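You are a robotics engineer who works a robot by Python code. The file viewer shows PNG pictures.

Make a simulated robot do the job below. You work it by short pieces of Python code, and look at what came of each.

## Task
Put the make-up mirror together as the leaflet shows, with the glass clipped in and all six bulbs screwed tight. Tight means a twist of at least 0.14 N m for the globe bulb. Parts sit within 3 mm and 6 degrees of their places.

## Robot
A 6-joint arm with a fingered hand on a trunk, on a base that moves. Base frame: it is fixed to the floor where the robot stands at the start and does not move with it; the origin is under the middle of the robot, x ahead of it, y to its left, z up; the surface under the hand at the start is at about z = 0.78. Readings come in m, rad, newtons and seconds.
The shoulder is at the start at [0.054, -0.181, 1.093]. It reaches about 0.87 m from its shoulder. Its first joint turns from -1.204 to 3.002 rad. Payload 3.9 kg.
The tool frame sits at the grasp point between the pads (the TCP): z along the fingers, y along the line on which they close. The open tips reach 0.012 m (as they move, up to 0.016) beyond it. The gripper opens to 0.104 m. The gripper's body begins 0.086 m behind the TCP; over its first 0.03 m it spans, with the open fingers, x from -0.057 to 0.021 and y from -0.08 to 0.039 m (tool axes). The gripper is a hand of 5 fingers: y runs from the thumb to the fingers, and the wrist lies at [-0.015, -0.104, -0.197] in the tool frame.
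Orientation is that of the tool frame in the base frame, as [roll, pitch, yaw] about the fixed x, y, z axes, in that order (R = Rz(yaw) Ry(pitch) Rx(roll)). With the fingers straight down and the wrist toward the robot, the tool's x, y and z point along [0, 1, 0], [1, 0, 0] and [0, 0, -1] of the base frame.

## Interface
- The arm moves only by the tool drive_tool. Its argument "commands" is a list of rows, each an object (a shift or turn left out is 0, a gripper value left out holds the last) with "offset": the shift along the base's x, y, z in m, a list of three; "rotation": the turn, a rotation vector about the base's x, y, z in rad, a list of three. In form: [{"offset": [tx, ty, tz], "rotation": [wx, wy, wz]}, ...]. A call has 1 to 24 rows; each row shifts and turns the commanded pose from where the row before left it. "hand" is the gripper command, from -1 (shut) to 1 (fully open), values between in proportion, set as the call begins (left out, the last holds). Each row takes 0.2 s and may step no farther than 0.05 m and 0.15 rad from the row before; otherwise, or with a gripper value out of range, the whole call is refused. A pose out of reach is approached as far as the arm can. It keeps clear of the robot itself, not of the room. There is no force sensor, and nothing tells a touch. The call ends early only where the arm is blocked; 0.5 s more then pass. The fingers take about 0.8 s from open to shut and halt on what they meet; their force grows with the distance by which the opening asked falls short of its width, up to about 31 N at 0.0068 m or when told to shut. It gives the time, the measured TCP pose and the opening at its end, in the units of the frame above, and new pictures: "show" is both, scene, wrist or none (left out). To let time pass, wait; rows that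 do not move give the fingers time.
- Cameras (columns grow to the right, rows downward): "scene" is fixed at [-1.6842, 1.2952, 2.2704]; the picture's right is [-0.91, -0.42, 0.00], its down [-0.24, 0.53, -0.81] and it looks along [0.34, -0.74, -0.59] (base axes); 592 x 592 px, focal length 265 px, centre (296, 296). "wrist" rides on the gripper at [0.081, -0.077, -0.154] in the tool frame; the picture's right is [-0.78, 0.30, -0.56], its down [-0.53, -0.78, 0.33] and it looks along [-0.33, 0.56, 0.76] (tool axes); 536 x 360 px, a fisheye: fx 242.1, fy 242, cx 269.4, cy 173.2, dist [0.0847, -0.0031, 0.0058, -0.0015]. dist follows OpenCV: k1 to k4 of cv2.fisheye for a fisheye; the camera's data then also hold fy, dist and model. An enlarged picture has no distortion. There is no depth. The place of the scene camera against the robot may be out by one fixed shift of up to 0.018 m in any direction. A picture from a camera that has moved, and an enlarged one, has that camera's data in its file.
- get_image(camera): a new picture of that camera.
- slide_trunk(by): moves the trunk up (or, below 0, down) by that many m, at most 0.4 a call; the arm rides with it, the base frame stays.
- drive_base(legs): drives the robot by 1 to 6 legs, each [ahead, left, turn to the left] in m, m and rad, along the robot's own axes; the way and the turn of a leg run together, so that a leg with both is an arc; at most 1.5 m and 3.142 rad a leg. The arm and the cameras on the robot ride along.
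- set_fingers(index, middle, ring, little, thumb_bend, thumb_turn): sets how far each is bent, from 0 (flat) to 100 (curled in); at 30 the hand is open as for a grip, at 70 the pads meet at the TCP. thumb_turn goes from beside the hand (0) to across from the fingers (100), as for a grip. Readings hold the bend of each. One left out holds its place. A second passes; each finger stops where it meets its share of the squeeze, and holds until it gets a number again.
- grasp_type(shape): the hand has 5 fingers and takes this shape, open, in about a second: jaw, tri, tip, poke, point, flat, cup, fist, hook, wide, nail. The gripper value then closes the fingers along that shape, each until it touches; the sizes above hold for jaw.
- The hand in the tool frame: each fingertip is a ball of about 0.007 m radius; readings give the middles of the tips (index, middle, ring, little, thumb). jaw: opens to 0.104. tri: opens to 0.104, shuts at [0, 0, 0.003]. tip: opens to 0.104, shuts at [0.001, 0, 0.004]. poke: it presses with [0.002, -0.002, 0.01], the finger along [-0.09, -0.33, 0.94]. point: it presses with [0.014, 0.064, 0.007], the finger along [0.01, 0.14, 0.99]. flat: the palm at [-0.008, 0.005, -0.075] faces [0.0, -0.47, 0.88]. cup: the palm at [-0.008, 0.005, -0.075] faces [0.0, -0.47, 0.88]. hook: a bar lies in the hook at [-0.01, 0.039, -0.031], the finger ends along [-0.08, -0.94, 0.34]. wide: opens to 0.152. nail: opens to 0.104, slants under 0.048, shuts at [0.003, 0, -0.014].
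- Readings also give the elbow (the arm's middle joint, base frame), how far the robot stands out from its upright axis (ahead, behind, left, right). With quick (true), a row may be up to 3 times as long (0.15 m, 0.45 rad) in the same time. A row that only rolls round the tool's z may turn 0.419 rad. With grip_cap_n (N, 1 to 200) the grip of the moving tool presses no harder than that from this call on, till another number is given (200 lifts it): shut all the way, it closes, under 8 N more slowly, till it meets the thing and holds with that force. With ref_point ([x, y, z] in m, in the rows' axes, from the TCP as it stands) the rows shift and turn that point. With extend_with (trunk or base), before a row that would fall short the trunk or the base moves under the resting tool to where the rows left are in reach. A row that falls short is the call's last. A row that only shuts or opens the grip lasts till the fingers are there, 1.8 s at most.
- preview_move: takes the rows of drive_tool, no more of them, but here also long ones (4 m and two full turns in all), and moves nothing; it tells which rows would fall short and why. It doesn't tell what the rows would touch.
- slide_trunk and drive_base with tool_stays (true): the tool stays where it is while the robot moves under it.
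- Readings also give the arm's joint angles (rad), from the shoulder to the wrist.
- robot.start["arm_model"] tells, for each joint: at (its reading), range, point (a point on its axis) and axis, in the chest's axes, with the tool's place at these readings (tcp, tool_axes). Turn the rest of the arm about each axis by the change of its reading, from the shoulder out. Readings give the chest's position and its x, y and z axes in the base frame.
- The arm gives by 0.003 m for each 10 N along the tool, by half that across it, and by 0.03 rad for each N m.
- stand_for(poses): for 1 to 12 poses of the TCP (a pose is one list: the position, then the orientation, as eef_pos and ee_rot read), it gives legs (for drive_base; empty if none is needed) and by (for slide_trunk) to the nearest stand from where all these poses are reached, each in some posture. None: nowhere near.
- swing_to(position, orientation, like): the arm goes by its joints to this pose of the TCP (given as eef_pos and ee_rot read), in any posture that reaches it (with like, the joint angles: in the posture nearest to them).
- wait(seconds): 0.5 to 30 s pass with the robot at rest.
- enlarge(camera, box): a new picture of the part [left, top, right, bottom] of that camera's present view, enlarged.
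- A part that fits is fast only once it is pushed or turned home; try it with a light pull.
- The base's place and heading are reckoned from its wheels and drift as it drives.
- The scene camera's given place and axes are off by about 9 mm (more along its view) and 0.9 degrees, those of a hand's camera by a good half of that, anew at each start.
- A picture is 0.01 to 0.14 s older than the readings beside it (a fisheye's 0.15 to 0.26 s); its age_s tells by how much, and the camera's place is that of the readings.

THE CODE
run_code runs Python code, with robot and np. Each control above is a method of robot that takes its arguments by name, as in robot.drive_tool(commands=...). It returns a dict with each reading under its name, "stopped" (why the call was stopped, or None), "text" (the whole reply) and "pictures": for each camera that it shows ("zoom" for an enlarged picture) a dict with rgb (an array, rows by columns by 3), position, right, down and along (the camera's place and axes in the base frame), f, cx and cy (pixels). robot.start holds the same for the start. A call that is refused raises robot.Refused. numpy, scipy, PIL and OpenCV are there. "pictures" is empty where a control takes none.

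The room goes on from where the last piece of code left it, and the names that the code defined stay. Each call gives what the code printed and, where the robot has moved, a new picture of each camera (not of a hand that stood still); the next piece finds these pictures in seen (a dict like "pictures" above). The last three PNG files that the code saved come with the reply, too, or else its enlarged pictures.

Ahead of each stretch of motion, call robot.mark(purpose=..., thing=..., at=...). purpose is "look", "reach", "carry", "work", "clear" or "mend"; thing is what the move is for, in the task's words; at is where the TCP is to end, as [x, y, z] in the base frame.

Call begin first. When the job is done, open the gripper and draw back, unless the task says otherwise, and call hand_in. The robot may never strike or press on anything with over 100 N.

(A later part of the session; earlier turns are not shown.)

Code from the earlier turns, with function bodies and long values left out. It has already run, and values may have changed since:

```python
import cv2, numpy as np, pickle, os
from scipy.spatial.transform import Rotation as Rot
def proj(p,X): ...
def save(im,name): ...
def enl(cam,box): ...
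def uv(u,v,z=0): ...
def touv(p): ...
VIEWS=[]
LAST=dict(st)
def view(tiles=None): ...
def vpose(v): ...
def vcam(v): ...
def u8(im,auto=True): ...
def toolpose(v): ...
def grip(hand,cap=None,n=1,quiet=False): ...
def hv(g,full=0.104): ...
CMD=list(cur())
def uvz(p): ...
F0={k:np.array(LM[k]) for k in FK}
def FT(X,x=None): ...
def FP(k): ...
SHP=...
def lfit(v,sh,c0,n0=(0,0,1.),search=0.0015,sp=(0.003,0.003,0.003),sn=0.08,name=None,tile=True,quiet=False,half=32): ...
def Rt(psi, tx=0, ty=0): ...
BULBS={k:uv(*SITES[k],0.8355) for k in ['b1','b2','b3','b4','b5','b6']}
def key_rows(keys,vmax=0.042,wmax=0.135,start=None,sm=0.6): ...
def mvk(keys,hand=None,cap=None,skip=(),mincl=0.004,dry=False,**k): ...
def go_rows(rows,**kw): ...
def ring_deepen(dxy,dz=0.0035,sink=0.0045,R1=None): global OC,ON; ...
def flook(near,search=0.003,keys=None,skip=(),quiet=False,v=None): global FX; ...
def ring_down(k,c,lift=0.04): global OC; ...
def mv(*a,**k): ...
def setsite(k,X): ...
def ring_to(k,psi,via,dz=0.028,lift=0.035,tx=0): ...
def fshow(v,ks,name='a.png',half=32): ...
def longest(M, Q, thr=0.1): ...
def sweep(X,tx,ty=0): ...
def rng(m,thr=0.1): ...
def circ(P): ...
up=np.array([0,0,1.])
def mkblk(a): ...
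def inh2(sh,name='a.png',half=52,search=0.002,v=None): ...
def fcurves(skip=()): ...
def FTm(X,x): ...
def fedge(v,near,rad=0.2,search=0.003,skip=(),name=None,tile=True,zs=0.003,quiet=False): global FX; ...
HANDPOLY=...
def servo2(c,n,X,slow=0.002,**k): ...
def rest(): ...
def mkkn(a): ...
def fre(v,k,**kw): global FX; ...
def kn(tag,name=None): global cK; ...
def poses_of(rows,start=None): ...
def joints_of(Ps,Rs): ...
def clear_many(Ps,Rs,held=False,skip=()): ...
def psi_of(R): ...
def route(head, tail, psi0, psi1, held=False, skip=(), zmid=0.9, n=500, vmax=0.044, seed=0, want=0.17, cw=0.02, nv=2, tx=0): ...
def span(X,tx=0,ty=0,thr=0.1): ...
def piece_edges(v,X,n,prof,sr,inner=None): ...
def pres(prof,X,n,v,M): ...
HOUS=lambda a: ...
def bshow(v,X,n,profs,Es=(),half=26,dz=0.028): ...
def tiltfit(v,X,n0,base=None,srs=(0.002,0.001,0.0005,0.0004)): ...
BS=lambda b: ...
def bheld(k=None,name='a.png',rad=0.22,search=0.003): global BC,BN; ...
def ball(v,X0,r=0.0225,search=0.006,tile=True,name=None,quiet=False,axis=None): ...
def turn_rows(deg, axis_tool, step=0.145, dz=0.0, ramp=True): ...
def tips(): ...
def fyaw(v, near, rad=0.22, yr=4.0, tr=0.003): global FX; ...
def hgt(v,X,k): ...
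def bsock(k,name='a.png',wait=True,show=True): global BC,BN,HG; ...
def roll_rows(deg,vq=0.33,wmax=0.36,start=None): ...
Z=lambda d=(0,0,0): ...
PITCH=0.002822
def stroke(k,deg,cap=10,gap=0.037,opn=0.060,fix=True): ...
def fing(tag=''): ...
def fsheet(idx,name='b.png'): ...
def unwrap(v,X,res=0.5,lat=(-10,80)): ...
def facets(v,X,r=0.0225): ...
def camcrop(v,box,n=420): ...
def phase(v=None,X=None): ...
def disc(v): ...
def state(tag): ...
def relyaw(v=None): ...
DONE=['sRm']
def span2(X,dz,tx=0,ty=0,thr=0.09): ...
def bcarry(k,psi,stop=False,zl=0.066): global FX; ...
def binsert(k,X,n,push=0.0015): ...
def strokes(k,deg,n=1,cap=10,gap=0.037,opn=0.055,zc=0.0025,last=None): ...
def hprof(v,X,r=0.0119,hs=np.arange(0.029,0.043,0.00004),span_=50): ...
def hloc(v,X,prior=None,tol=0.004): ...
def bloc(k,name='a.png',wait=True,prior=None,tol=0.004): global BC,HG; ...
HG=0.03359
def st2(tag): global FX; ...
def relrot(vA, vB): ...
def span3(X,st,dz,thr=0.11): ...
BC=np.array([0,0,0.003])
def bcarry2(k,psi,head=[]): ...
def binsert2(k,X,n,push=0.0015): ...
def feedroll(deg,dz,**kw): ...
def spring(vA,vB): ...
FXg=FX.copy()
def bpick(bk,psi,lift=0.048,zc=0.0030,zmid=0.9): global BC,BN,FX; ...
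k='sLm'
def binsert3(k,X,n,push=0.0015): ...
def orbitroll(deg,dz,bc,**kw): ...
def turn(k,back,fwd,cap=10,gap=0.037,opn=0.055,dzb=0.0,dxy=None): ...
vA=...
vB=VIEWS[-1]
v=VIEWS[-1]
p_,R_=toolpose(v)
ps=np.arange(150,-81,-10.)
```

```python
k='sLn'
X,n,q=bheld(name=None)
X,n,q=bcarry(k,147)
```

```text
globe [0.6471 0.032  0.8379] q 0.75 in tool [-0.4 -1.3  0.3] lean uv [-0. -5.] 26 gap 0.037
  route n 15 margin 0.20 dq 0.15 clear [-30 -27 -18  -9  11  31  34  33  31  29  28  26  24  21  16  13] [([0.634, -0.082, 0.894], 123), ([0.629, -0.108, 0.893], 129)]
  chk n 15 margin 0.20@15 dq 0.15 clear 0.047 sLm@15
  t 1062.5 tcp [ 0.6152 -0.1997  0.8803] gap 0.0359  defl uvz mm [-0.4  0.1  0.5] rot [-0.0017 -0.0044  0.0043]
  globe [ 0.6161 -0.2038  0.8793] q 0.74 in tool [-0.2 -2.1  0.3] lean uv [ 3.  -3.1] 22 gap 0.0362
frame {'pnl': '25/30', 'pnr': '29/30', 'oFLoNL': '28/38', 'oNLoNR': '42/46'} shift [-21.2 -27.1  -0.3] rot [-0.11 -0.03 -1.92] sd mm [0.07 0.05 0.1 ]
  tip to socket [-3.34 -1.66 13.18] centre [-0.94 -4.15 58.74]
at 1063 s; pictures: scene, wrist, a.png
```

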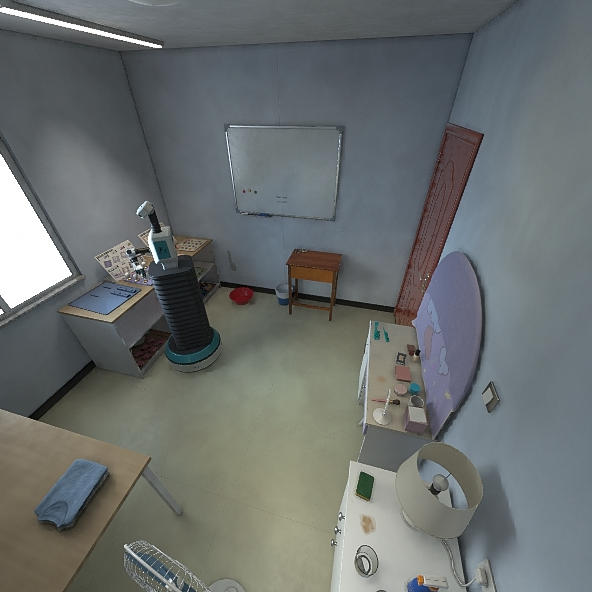

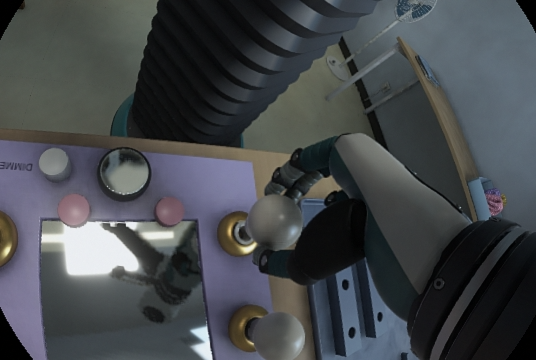

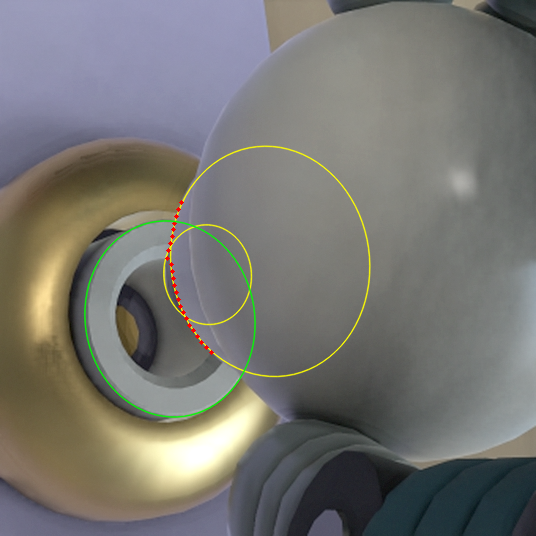

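```python
X=binsert3(k,X,n,push=0.0012)
v=VIEWS[-1]; nn,qq,Es=tiltfit(v,X,up); print('lean',np.degrees(touv(nn)).round(1),qq)
```

```text
chk n 7 margin 0.18@4 dq 0.02 clear 0.037 sLm@5
  t 1064.9 tcp [ 0.615  -0.1977  0.8614] gap 0.0361  defl uvz mm [-1.4 -2.1  1.1] rot [-0.0044 -0.005   0.0023]
  t 1065.4 psi 147.22 (cmd 147.00) height 40.79 (score 1.2) centre [-0.7  0.5 40.6] q 0.74 in tool [-0.4 -2.1 -0.6] gap 0.0373
lean [0.3 0. ] 29
at 1065 s; pictures: scene, wrist, a.png
```

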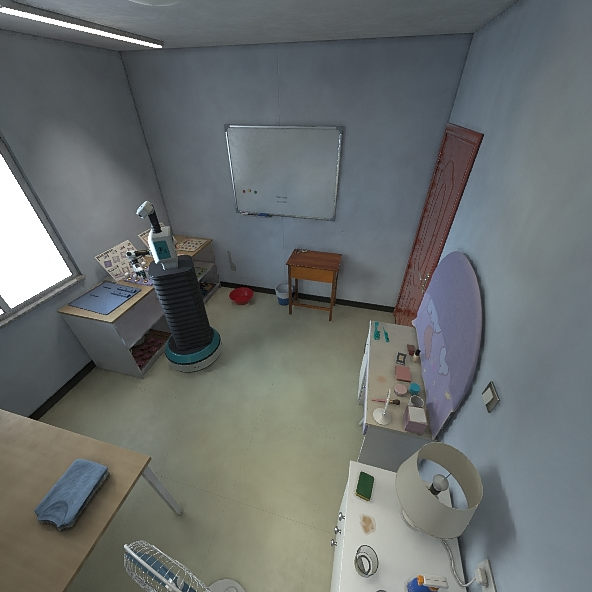

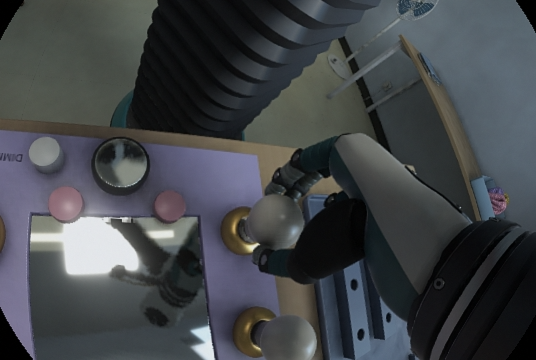

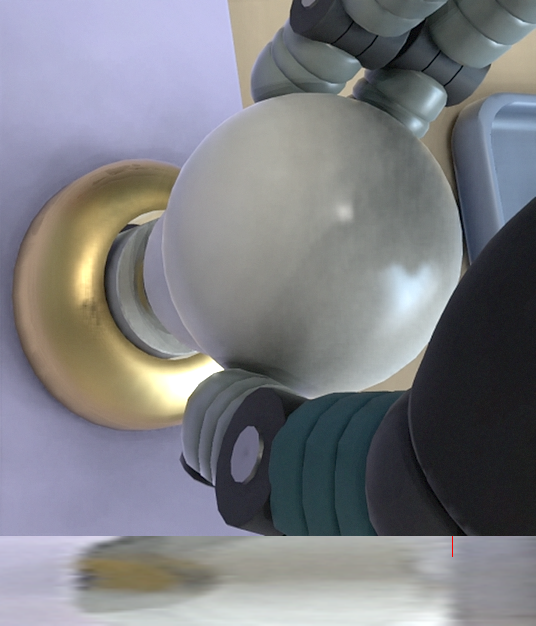

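```python
bc0=np.array([-0.0003,-0.0017,0]); bcS=BC.copy(); h0=HG
go_rows(orbitroll(-221,-0.0012,bc0,vq=0.28,wmax=0.3),skip=(k,)); X=bloc(k,prior=0.0398,tol=0.002); print('advance %.2f of %.2f'%((h0-HG)*1000,PITCH*221/0.36))
```

```text
chk n 17 margin 0.14@17 dq 0.28 clear 0.028 sLm@13
  t 1069.3 tcp [ 0.6188 -0.1991  0.8596] gap 0.0358  defl uvz mm [-0.1 -1.2  0.5] rot [ 0.005  -0.0007 -0.0037]
  t 1069.8 psi -74.09 (cmd -74.00) height 39.32 (score 2.6) centre [ 0.2  1.9 39.9] q 0.81 in tool [-0.1 -2.2 -0.6] gap 0.0367
advance 1.47 of 1.73
at 1070 s; pictures: scene, wrist, a.png
```

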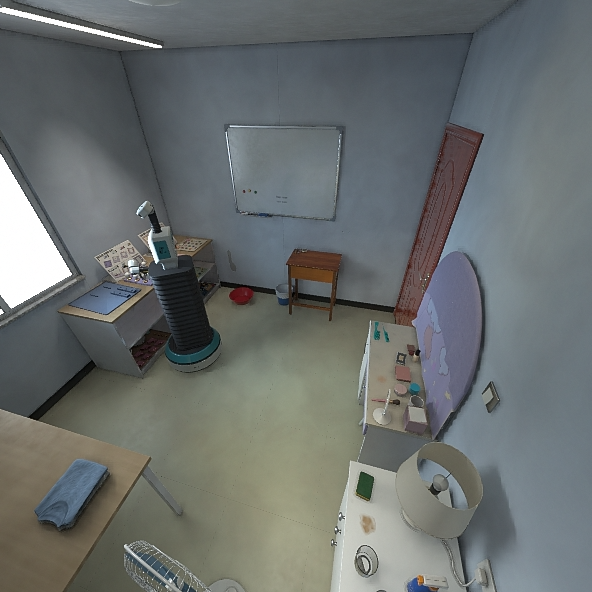

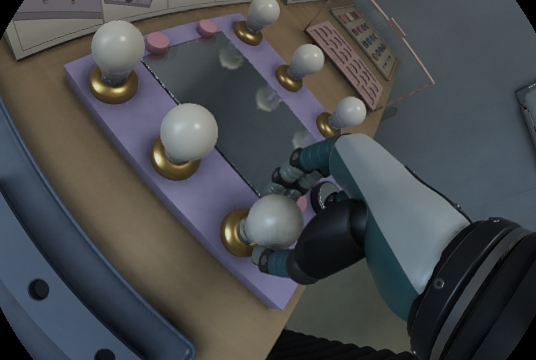

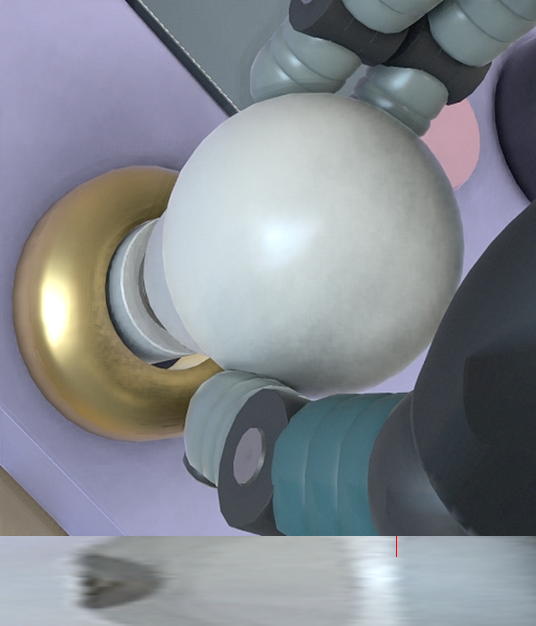

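```python
c2=CMD[1]@np.array([BC[0],BC[1],0]); c1=CMD[1]@bc0+Rt(147)@(bcS*[1,1,0]-bc0); dxy=(c1+c2)/2*[1,1,0]+[0,0,0.0028]; print(uvz(c1)*1000,uvz(c2)*1000)
h0=HG
turn(k,224,226,dxy=dxy,opn=0.056); turn(k,226,226); turn(k,226,226)
X=bloc(k,prior=h0-PITCH*678/360,tol=0.0015); print('advance %.2f of %.2f'%((h0-HG)*1000,PITCH*678/0.36)); print('left',(HG-0.03359)/PITCH*360+142)
```

```text
[-0.3951  1.4455  0.    ] [-0.7357  2.0868  0.    ]
  chk n 16 margin 0.14@15 dq 0.35 clear 0.030 sLm@4
  t 1074.1 tcp [ 0.6182 -0.1979  0.8609] gap 0.0568  defl uvz mm [-0.1 -1.8 -1.2] rot [ 0.004   0.003  -0.0021]
  chk n 16 margin 0.12@16 dq 0.33 clear 0.030 sLm@11
  t 1078.6 tcp [ 0.6176 -0.1989  0.8609] gap 0.0386  defl uvz mm [-0.7 -2.9  0.8] rot [ 0.0013  0.0014 -0.0038]
  chk n 16 margin 0.12@1 dq 0.35 clear 0.030 sLm@5
  t 1082.9 tcp [ 0.6172 -0.1971  0.86  ] gap 0.0562  defl uvz mm [-1.1 -1.1 -0.3] rot [0.006  0.0065 0.0029]
  chk n 16 margin 0.12@16 dq 0.32 clear 0.029 sLm@11
  t 1087.4 tcp [ 0.6181 -0.198   0.8596] gap 0.0363  defl uvz mm [-0.1 -1.9  1.3] rot [ 0.0004 -0.004  -0.0018]
  chk n 16 margin 0.12@1 dq 0.34 clear 0.029 sLm@5
  t 1091.7 tcp [ 0.6172 -0.1976  0.8587] gap 0.0565  defl uvz mm [-1.  -1.5  0.2] rot [0.0033 0.0057 0.0039]
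  chk n 16 margin 0.13@16 dq 0.32 clear 0.028 sLm@11
  t 1096.0 tcp [ 0.6183 -0.1981  0.8583] gap 0.0377  defl uvz mm [ 0.1 -2.   1.7] rot [ 0.0025 -0.0076  0.0032]
  t 1096.5 psi -75.84 (cmd -76.00) height 34.07 (score 3.1) centre [-1.   1.  33.3] q 0.85 in tool [-0.7 -0.5  3.2] gap 0.0394
advance 5.25 of 5.31
left 203.23316796596316
at 1096 s; pictures: scene, wrist, a.png
```

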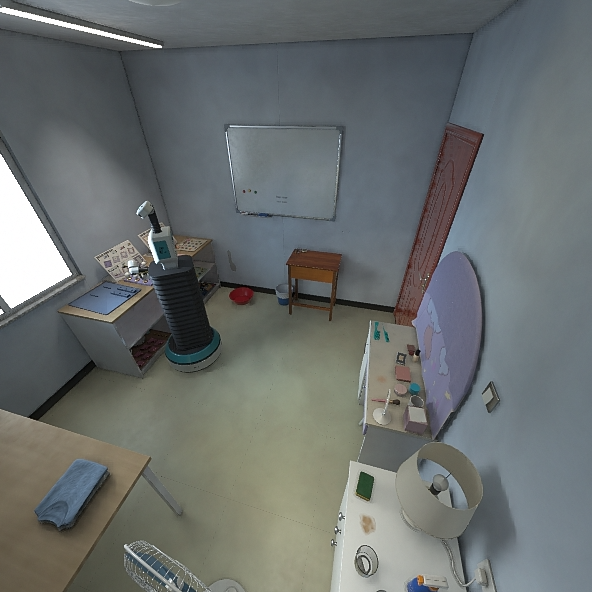

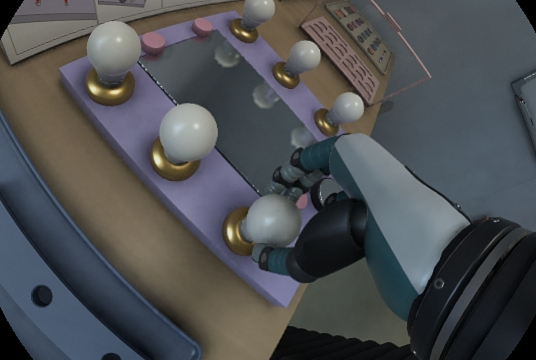

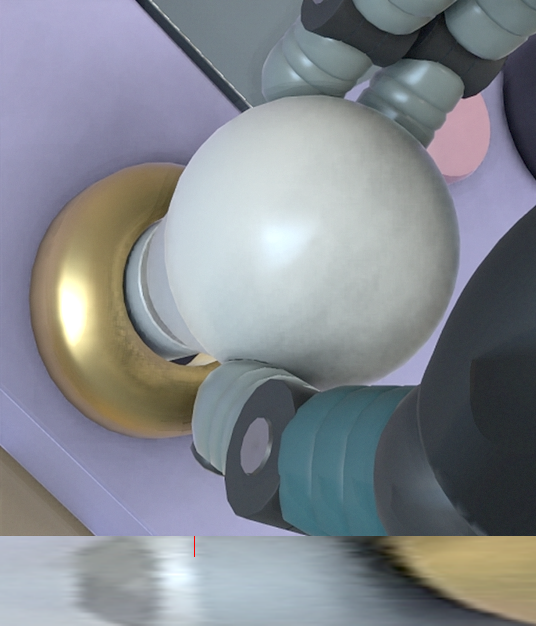

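```python
turn(k,226,202,dzb=-0.0005); st2('b6 seat')
if HG<0.03270:
    grip(hv(0.030),20,quiet=True); go_rows(roll_rows(-22,wmax=0.1),skip=(k,)); st2('b6 22'); vA=VIEWS[-1]
```

```text
chk n 16 margin 0.13@1 dq 0.34 clear 0.028 sLm@5
  t 1100.8 tcp [ 0.6174 -0.1989  0.856 ] gap 0.0548  defl uvz mm [-0.9 -2.8 -0.3] rot [ 0.0006 -0.001   0.0019]
  chk n 14 margin 0.14@0 dq 0.34 clear 0.027 sLm@12
  t 1104.9 tcp [ 0.6182 -0.1976  0.8564] gap 0.0375  defl uvz mm [-0.  -1.6  1.9] rot [ 0.0045 -0.0016 -0.0007]
  t 1105.4 psi -51.81 (cmd -52.00) height 32.75 (score 3.5) centre [ 0.2  0.9 33.3] q 0.78 in tool [-1.2 -0.4  3.3] gap 0.0383
    b6 seat phase (-1.69, 0.026) disc [263.7  257.23] relyaw -49.84 [ 1.  -0.2 35.1] frame [-21.  -25.7   1. ] -1.97 [[8.9, 25.3, 3.1], [-8.9, 25.6, 3.7], [1.0, -27.5, 2.8]]
at 1105 s; pictures: scene, wrist, a.png
```

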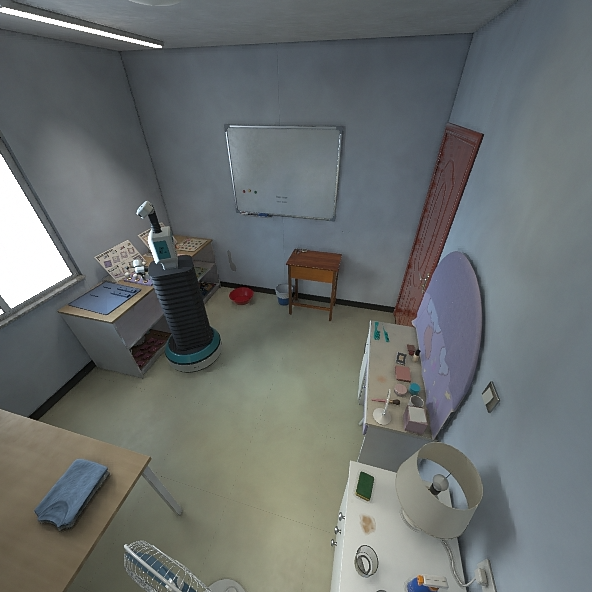

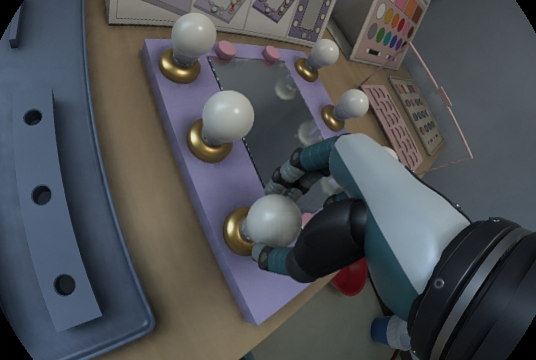

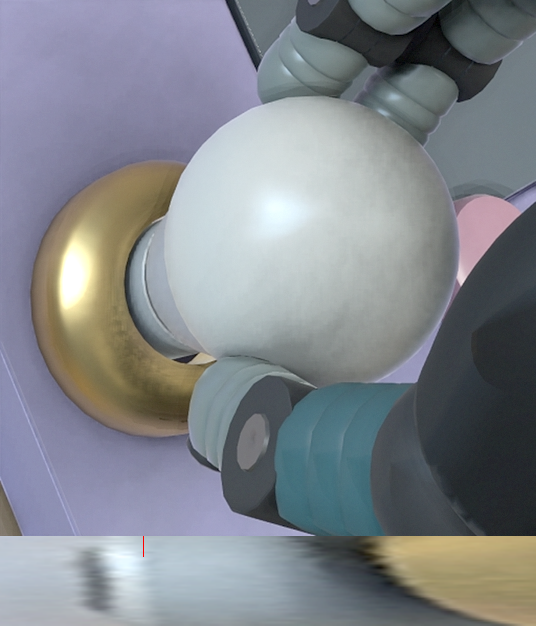

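```python
grip(hv(0.030),20,quiet=True); go_rows(roll_rows(-24,wmax=0.1),skip=(k,)); st2('b6 24'); vA=VIEWS[-1]
```

```text
chk n 6 margin 0.13@6 dq 0.06 clear 0.039 sLm@0
  t 1107.9 tcp [ 0.6192 -0.1978  0.8548] gap 0.0347  defl uvz mm [ 1.  -1.7  0.3] rot [ 0.0013 -0.0028  0.0092]
  t 1108.4 psi -75.45 (cmd -76.00) height 32.51 (score 4.6) centre [-0.2  1.1 31. ] q 0.83 in tool [-1.8 -0.1  2.8] gap 0.0337
    b6 24 phase (2.73, 0.02) disc [266.53 256.47] relyaw -73.50 [ 1.4  0.1 34.5] frame [-21.2 -26.1   0.1] -1.95 [[9.2, 23.7, 4.4], [-8.0, 26.0, 3.6], [-0.7, -25.6, 3.0]]
at 1108 s; pictures: scene, wrist, a.png
```

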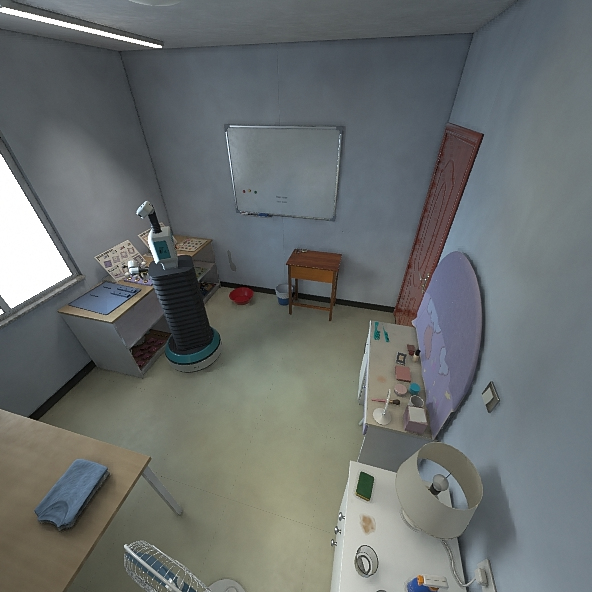

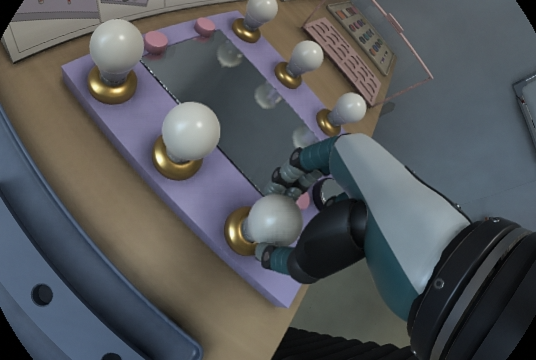

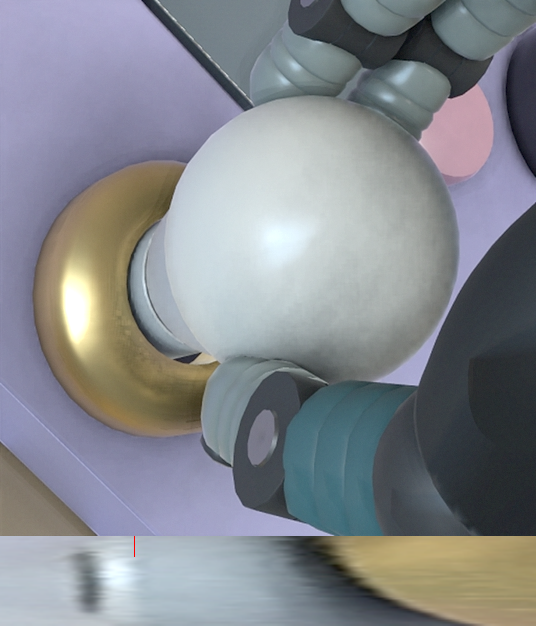

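```python
robot.mark(purpose='clear',thing='bulb',at=[float(x) for x in CMD[0]])
grip(hv(0.058),quiet=True); st2('b6 open'); vB=VIEWS[-1]; spring(vA,vB)
```

```text
t 1110.4 psi -75.91 (cmd -76.00) height 32.48 (score 4.5) centre [ 0.3  1.5 31.4] q 0.91 in tool [-1.   0.1  3.2] gap 0.0579
    b6 open phase (2.91, 0.025) disc [261.33 268.72] relyaw -73.92 [ 0.5  0.  35. ] frame [-20.7 -25.9   0.3] -1.99 [[8.9, 36.6, 4.3], [-9.3, 35.8, 4.2], [-0.5, -36.6, 2.8]]
  spring: shift in tool mm [-0.67 -0.21 -0.6 ] turn in tool deg [ 0.058 -0.014  0.444] +-0.004 -> 0.26 N m n 267 med res 0.06
at 1110 s; pictures: scene, wrist, a.png
```

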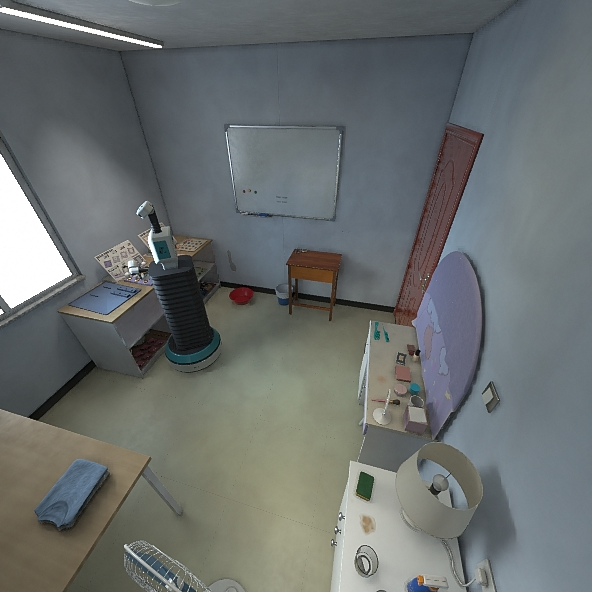

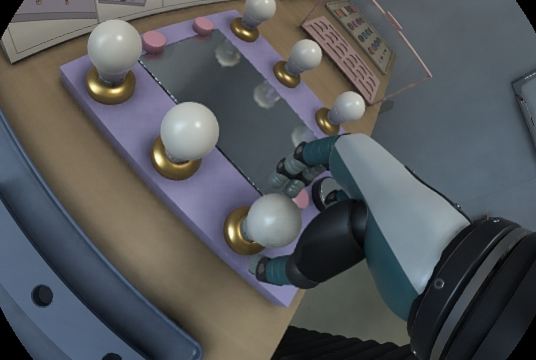

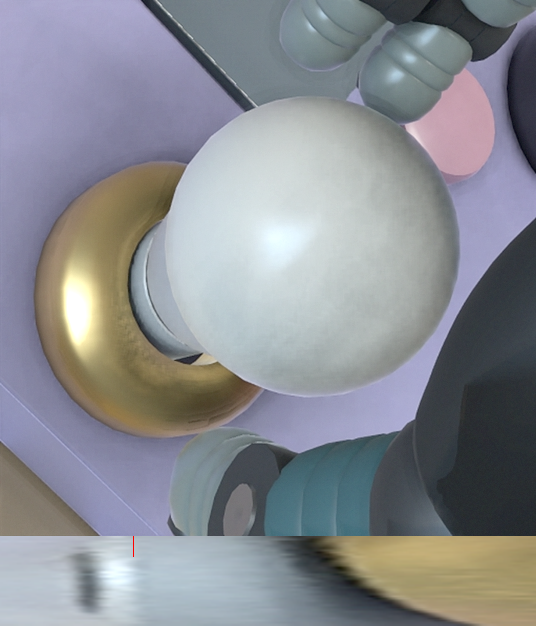

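```python
DONE.append(k); BULBS[k]=F0[k]+[0,0,0.0325]; FX=FXg.copy()
v=VIEWS[-1]; cv=vcam(v); p0_,R0_=toolpose(v)
keys_=[kk for kk in F0]; PT=np.array([FP(kk) for kk in keys_]+[FP(kk)+[0,0,0.05] for kk in DONE]); print(keys_)
res=[]
for u_ in np.arange(0.48,0.68,0.03):
  for v_ in np.arange(-0.42,-0.10,0.04):
    for z_ in [0.96,0.99,1.02]:
      for p in range(-100,1,15):
        for tx in [0,-15,15]:
          P_=uv(u_,v_,z_); R_=Rt(p,tx); Y=(PT-P_)@R_@R0_.T+p0_; px=proj(cv,Y)
          ins=(px[:,0]>10)&(px[:,0]<526)&(px[:,1]>10)&(px[:,1]<350)&np.array([cv2.pointPolygonTest(HANDPOLY,(float(a),float(b)),True)<-6 for a,b in px])
          if ins.mean()<0.9: continue
          m=joints_of(P_[None],R_[None])[1][0]
          if m<0.12: continue
          res.append((round(ins.mean(),2),round(np.linalg.norm(P_-CMD[0])+abs(p+76)*0.003+abs(tx)*0.002,3),round(u_,2),round(v_,2),z_,p,tx,round(m,2)))
res.sort(key=lambda r:(-r[0],r[1])); 
for r in res[:12]: print(r)
```

```text
['eFL', 'eFR', 'eNL', 'eNR', 'k1', 'k2', 'oFL', 'oFR', 'oNL', 'oNR', 'pfl', 'pfr', 'pnl', 'pnr', 'sLf', 'sLm', 'sLn', 'sRf', 'sRm', 'sRn']
(np.float64(1.0), np.float64(0.26), np.float64(0.54), np.float64(-0.3), 0.96, -55, 15, np.float64(0.2))
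(np.float64(1.0), np.float64(0.276), np.float64(0.51), np.float64(-0.3), 0.96, -55, 15, np.float64(0.16))
(np.float64(0.96), np.float64(0.225), np.float64(0.57), np.float64(-0.26), 0.96, -55, 15, np.float64(0.21))
(np.float64(0.92), np.float64(0.25), np.float64(0.57), np.float64(-0.26), 0.99, -55, 15, np.float64(0.13))
(np.float64(0.92), np.float64(0.284), np.float64(0.54), np.float64(-0.26), 0.96, -40, 15, np.float64(0.17))
(np.float64(0.92), np.float64(0.288), np.float64(0.54), np.float64(-0.34), 0.96, -55, 15, np.float64(0.16))
(np.float64(0.92), np.float64(0.294), np.float64(0.57), np.float64(-0.3), 0.96, -40, 15, np.float64(0.18))
(np.float64(0.92), np.float64(0.295), np.float64(0.57), np.float64(-0.26), 0.99, -40, 15, np.float64(0.13))
(np.float64(0.92), np.float64(0.305), np.float64(0.54), np.float64(-0.3), 0.96, -40, 15, np.float64(0.14))
(np.float64(0.92), np.float64(0.31), np.float64(0.6), np.float64(-0.3), 0.99, -40, 15, np.float64(0.13))
at 1110 s; pictures: none, as the robot has not moved
```

```python
G=uv(0.53,-0.30,0.965); 
ks=[(CMD[0]+[0,0,0.045],Rt(-68,3),0.02),(uv(0.585,-0.24,0.945),Rt(-60,10),0.03),(G,Rt(-55,15),0.025)]
rows=key_rows(ks); Ps,Rs=poses_of(rows); print(joints_of(Ps,Rs)[1].round(2),(clear_many(Ps,Rs)*1000).round())
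robot.mark(purpose='clear',thing='make-up mirror',at=[float(x) for x in G])
mvk(ks,hand=1.0,skip=('sLn',)); rest()
v=view(); FX=FXg.copy(); print(fyaw(v,FT(np.mean([F0[kk] for kk in DONE],0)),rad=0.35,yr=1.5,tr=0.004))
fedge(v,FT(np.mean([F0[kk] for kk in DONE],0)),rad=0.35,skip=('k1','k2')+tuple(DONE),search=0.002,zs=0.0018,name='b.png')
```

```text
[0.13 0.13 0.12 0.11 0.11 0.12 0.14 0.16 0.18 0.19 0.17] [-10. -10.  -2.  14.  27.  47.  60.  60.  60.  60.  60.]
  chk n 10 margin 0.11@3 dq 0.10 clear 0.050 sLm@1
  t 1113.4 tcp [ 0.5308 -0.3007  0.9673] gap 0.0989  defl uvz mm [ 0.8 -0.7  2.3] rot [ 0.0046  0.0008 -0.0024]
(np.float64(-0.17999999999999972), array([0.   , 0.001, 0.   ]))
frame {'pfl': '26/30', 'pfr': '21/30', 'pnl': '23/30', 'pnr': '29/30', 'oFLoNL': '63/65', 'oNLoNR': '56/57', 'oNRoFR': '48/65', 'oFRoFL': '28/57'} shift [-22.3 -26.7   1.9] rot [ 0.23  0.09 -2.04] sd mm [0.03 0.04 0.07]
at 1114 s; pictures: scene, wrist, b.png
```

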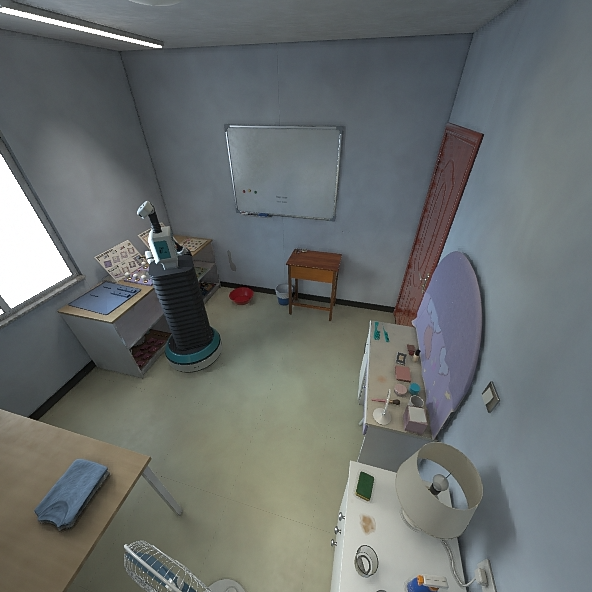

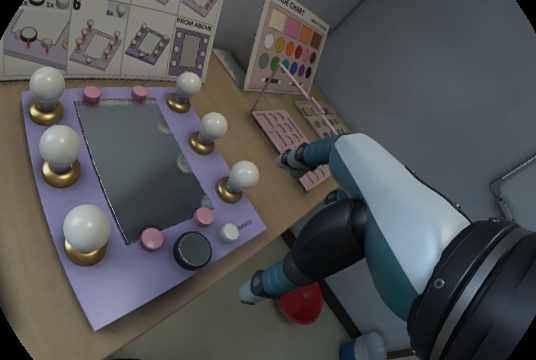

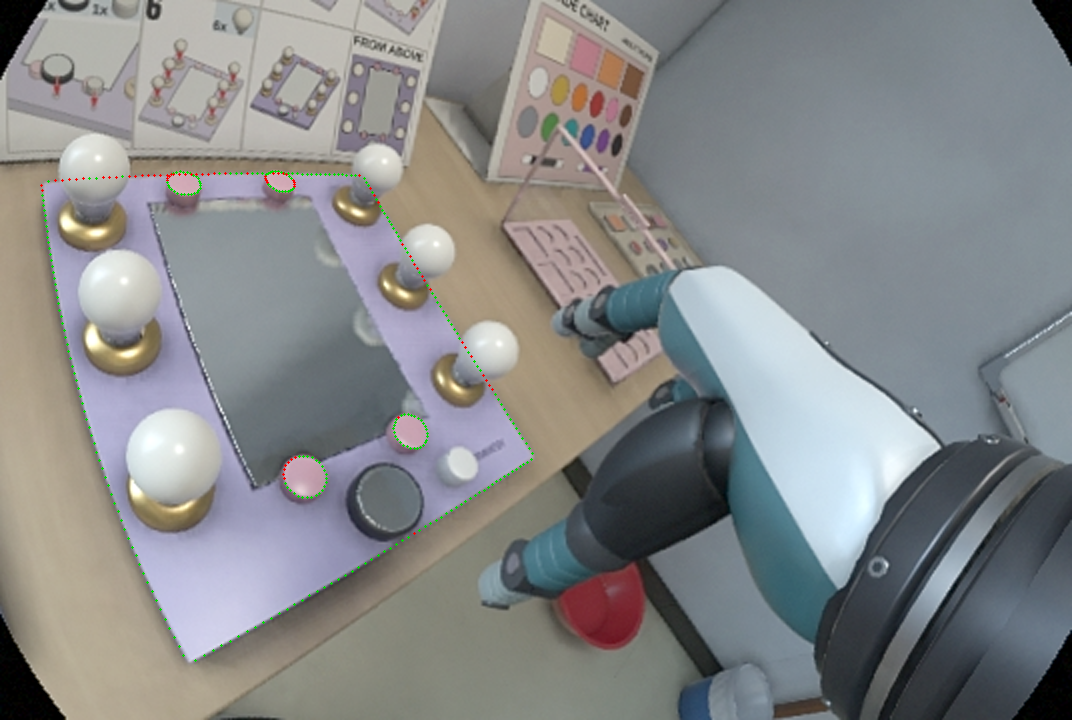

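```python
Q=Rot.from_rotvec(FX[3:]).as_matrix(); ax=Q[:,2]
for kk in DONE:
    v1=view(); X,q=ball(v1,FP(kk)+ax*0.0325,search=0.003,quiet=True); h=hgt(v1,X,kk); P=vpose(v1)[0]; w=(X-P)/np.linalg.norm(X-P); off=np.linalg.norm(np.cross(FP(kk)+ax*h-P,w))
    c0=FP(kk)-ax*(0.8211-0.8034); c,nn,qq=lfit(v1,'ring',c0,n0=ax,search=0.002,sp=(0.003,0.003,0.001),sn=0.03,quiet=True)
    print(kk,'globe height %.1f side %.1f q %.2f'%(h*1000,off*1000,q),'| collar',(uvz(c-c0)*1000).round(1),'tilt %.1f q %.2f'%(np.degrees(np.arccos(min(1,nn@ax))),qq))
print({kk:uvz(FP(kk)).round(4) for kk in ['k1','k2','pnl','pnr','pfl','pfr']}); print({s:SHP[s]['prof'] for s in ['clip','blk','knob']})
br=lambda z:u8(z['rgb'].astype(float)**0.7*5.5)
save(np.hstack([br(enl('wrist',[130,180,260,310])),br(enl('wrist',[150,5,230,85]))]),'a.png')
save(np.hstack([br(enl('wrist',[10,50,230,270])),br(enl('wrist',[0,0,90,90]))]),'b.png')
save(enl('scene',[50,215,230,395])['rgb'],'c.png')
```

```text
sRm globe height 32.0 side 0.1 q 0.89 | collar [-0.5 -0.4  0.5] tilt 0.4 q 0.55
sRf globe height 32.3 side 0.2 q 0.77 | collar [-0.7  0.1 -0. ] tilt 0.2 q 0.66
sRn globe height 31.8 side 0.1 q 0.95 | collar [-0.  -0.8 -1.1] tilt 0.2 q 0.56
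sLf globe height 31.2 side 0.2 q 0.86 | collar [-0.3  0.1 -1. ] tilt 0.1 q 0.65
sLm globe height 31.1 side 0.2 q 0.95 | collar [-0.4 -1.4 -1.1] tilt 0.1 q 0.57
sLn globe height 31.0 side 0.4 q 0.99 | collar [-1.   0.3 -1.2] tilt 1.4 q 0.42
{'k1': array([ 0.5519, -0.3102,  0.8132]), 'k2': array([ 0.5469, -0.3721,  0.8179]), 'pnl': array([ 0.5884, -0.2698,  0.8129]), 'pnr': array([ 0.5853, -0.3536,  0.8126]), 'pfl': array([ 0.8331, -0.279 ,  0.8126]), 'pfr': array([ 0.83  , -0.3624,  0.8122])}
{'clip': [(0.01398, 0), (0.01398, 0.0089), (0.01306, 0.01115)], 'blk': [(np.float64(0.02500453936500776), 0), (np.float64(0.02500453936500776), np.float64(0.008863977499958256)), (np.float64(0.02410378620304805), np.float64(0.013064388737517788))], 'knob': [(np.float64(0.012991519500235173), 0), (np.float64(0.012991519500235173), np.float64(0.014708900515762992)), (np.float64(0.012052894720909852), np.float64(0.017039865851584114))]}
at 1114 s; pictures: a.png, b.png, c.png
```

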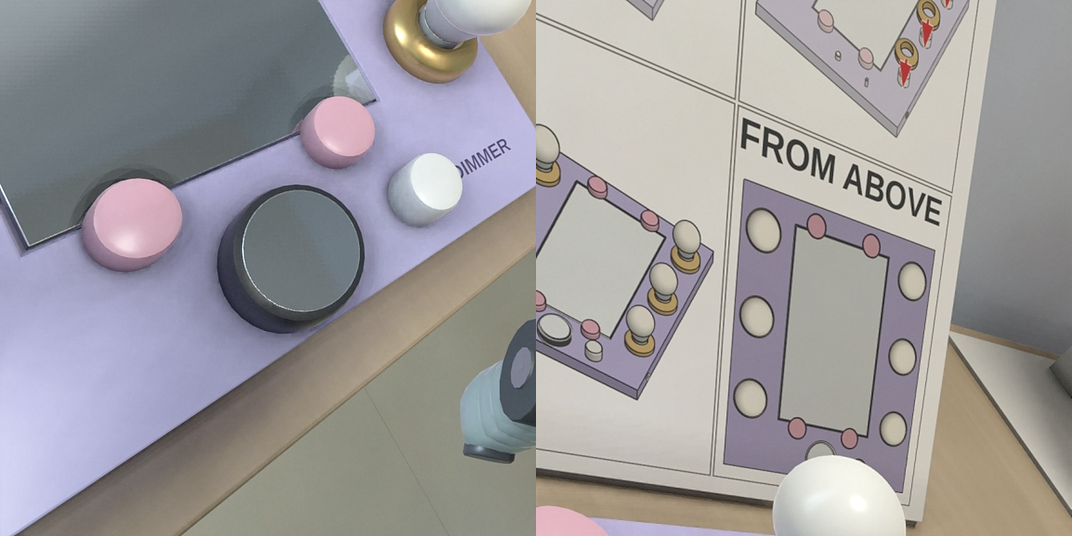

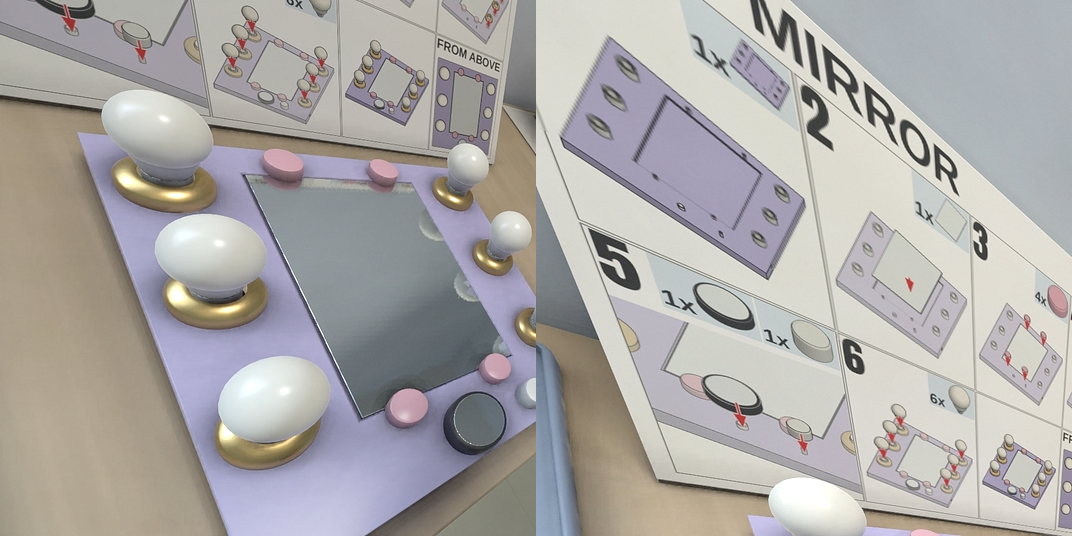

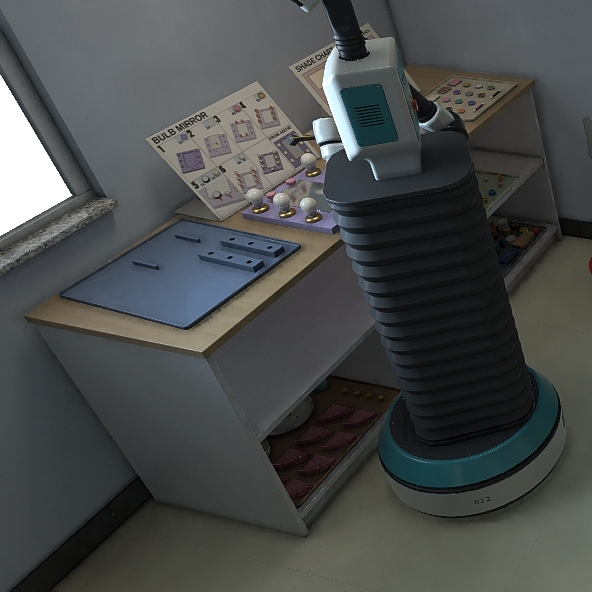

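```python
zt=0.8034
for kk,sh in [('k1','blk'),('k2','knob'),('pnl','clip'),('pnr','clip'),('pfl','clip'),('pfr','clip')]:
    b=F0[kk].copy(); b[2]=zt; c0=FT(b); v1=view(); c,nn,qq=lfit(v1,sh,c0,n0=ax,search=0.002,sp=(0.002,0.002,0.003),sn=0.05,quiet=True,half=32 if kk=='k1' else 20)
    print(kk,(uvz(c-c0)*1000).round(1),'tilt %.1f q %.2f'%(np.degrees(np.arccos(min(1,nn@ax))),qq))
print(LAST['text'])
```

```text
k1 [ 0.4 -1.8 -3. ] tilt 0.1 q 0.86
k2 [-0.1 -1.2 -0.6] tilt 0.4 q 0.94
pnl [ 0.3 -0.9 -1.6] tilt 0.3 q 0.87
pnr [ 0.3 -1.2 -1.6] tilt 0.4 q 0.95
pfl [ 2.8 -1.4 -2.7] tilt 0.4 q 0.95
pfr [ 2.1 -1.9 -1.9] tilt 0.4 q 0.90
time: 1113.9
eef_pos: [0.5775, -0.1959, 0.9672]
ee_rot: [2.884, -0.002, 0.797]
finger_gap: 0.0989
shape: tri
bend: [30.0, 30.0, 95.0, 96.0, 33.0, 97.0]
fingertips: [[0.0088, 0.058, 0.0025], [-0.0092, 0.0579, 0.0038], [-0.0255, -0.0074, -0.0555], [-0.0366, -0.0076, -0.0621], [0.0009, -0.0592, 0.0019]]
joint angles: [-0.621, 0.243, 0.0, 2.351, -0.721, -1.791, 1.56]
elbow: [0.2528, -0.3173, 1.0699]
trunk travel left (down, up): [-0.45, 0.007]
robot x, y, heading: [0.1709, -0.0274, 0.794]
stands out: [0.284, 0.29, 0.284, 0.477]
chest position: [0.1549, -0.0512, 1.3468]
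chest axes: [[0.7022, 0.712, 0.001], [-0.712, 0.7022, 0.0026], [0.0012, -0.0025, 1.0]]
at 1114 s; pictures: 3886_zoom.png, 3888_zoom.png, 3890_zoom.png
```

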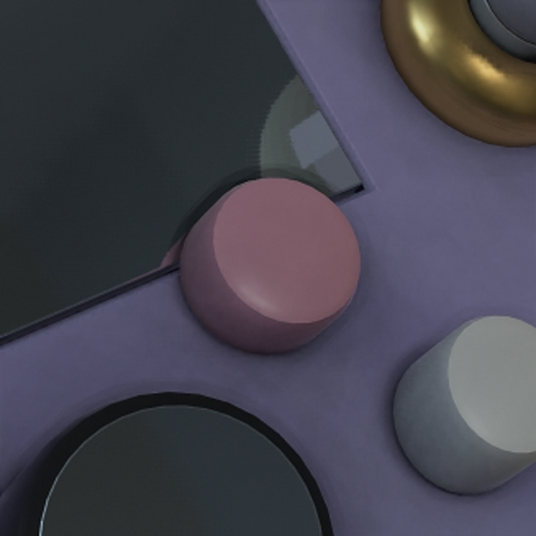

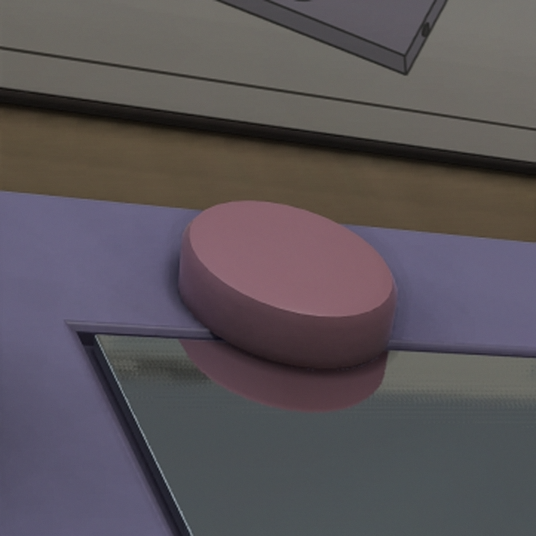

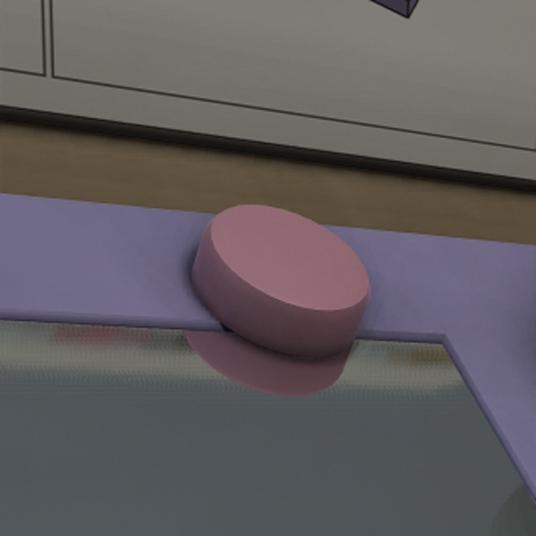

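Request:
hand_in()

```text
Handed in.
```

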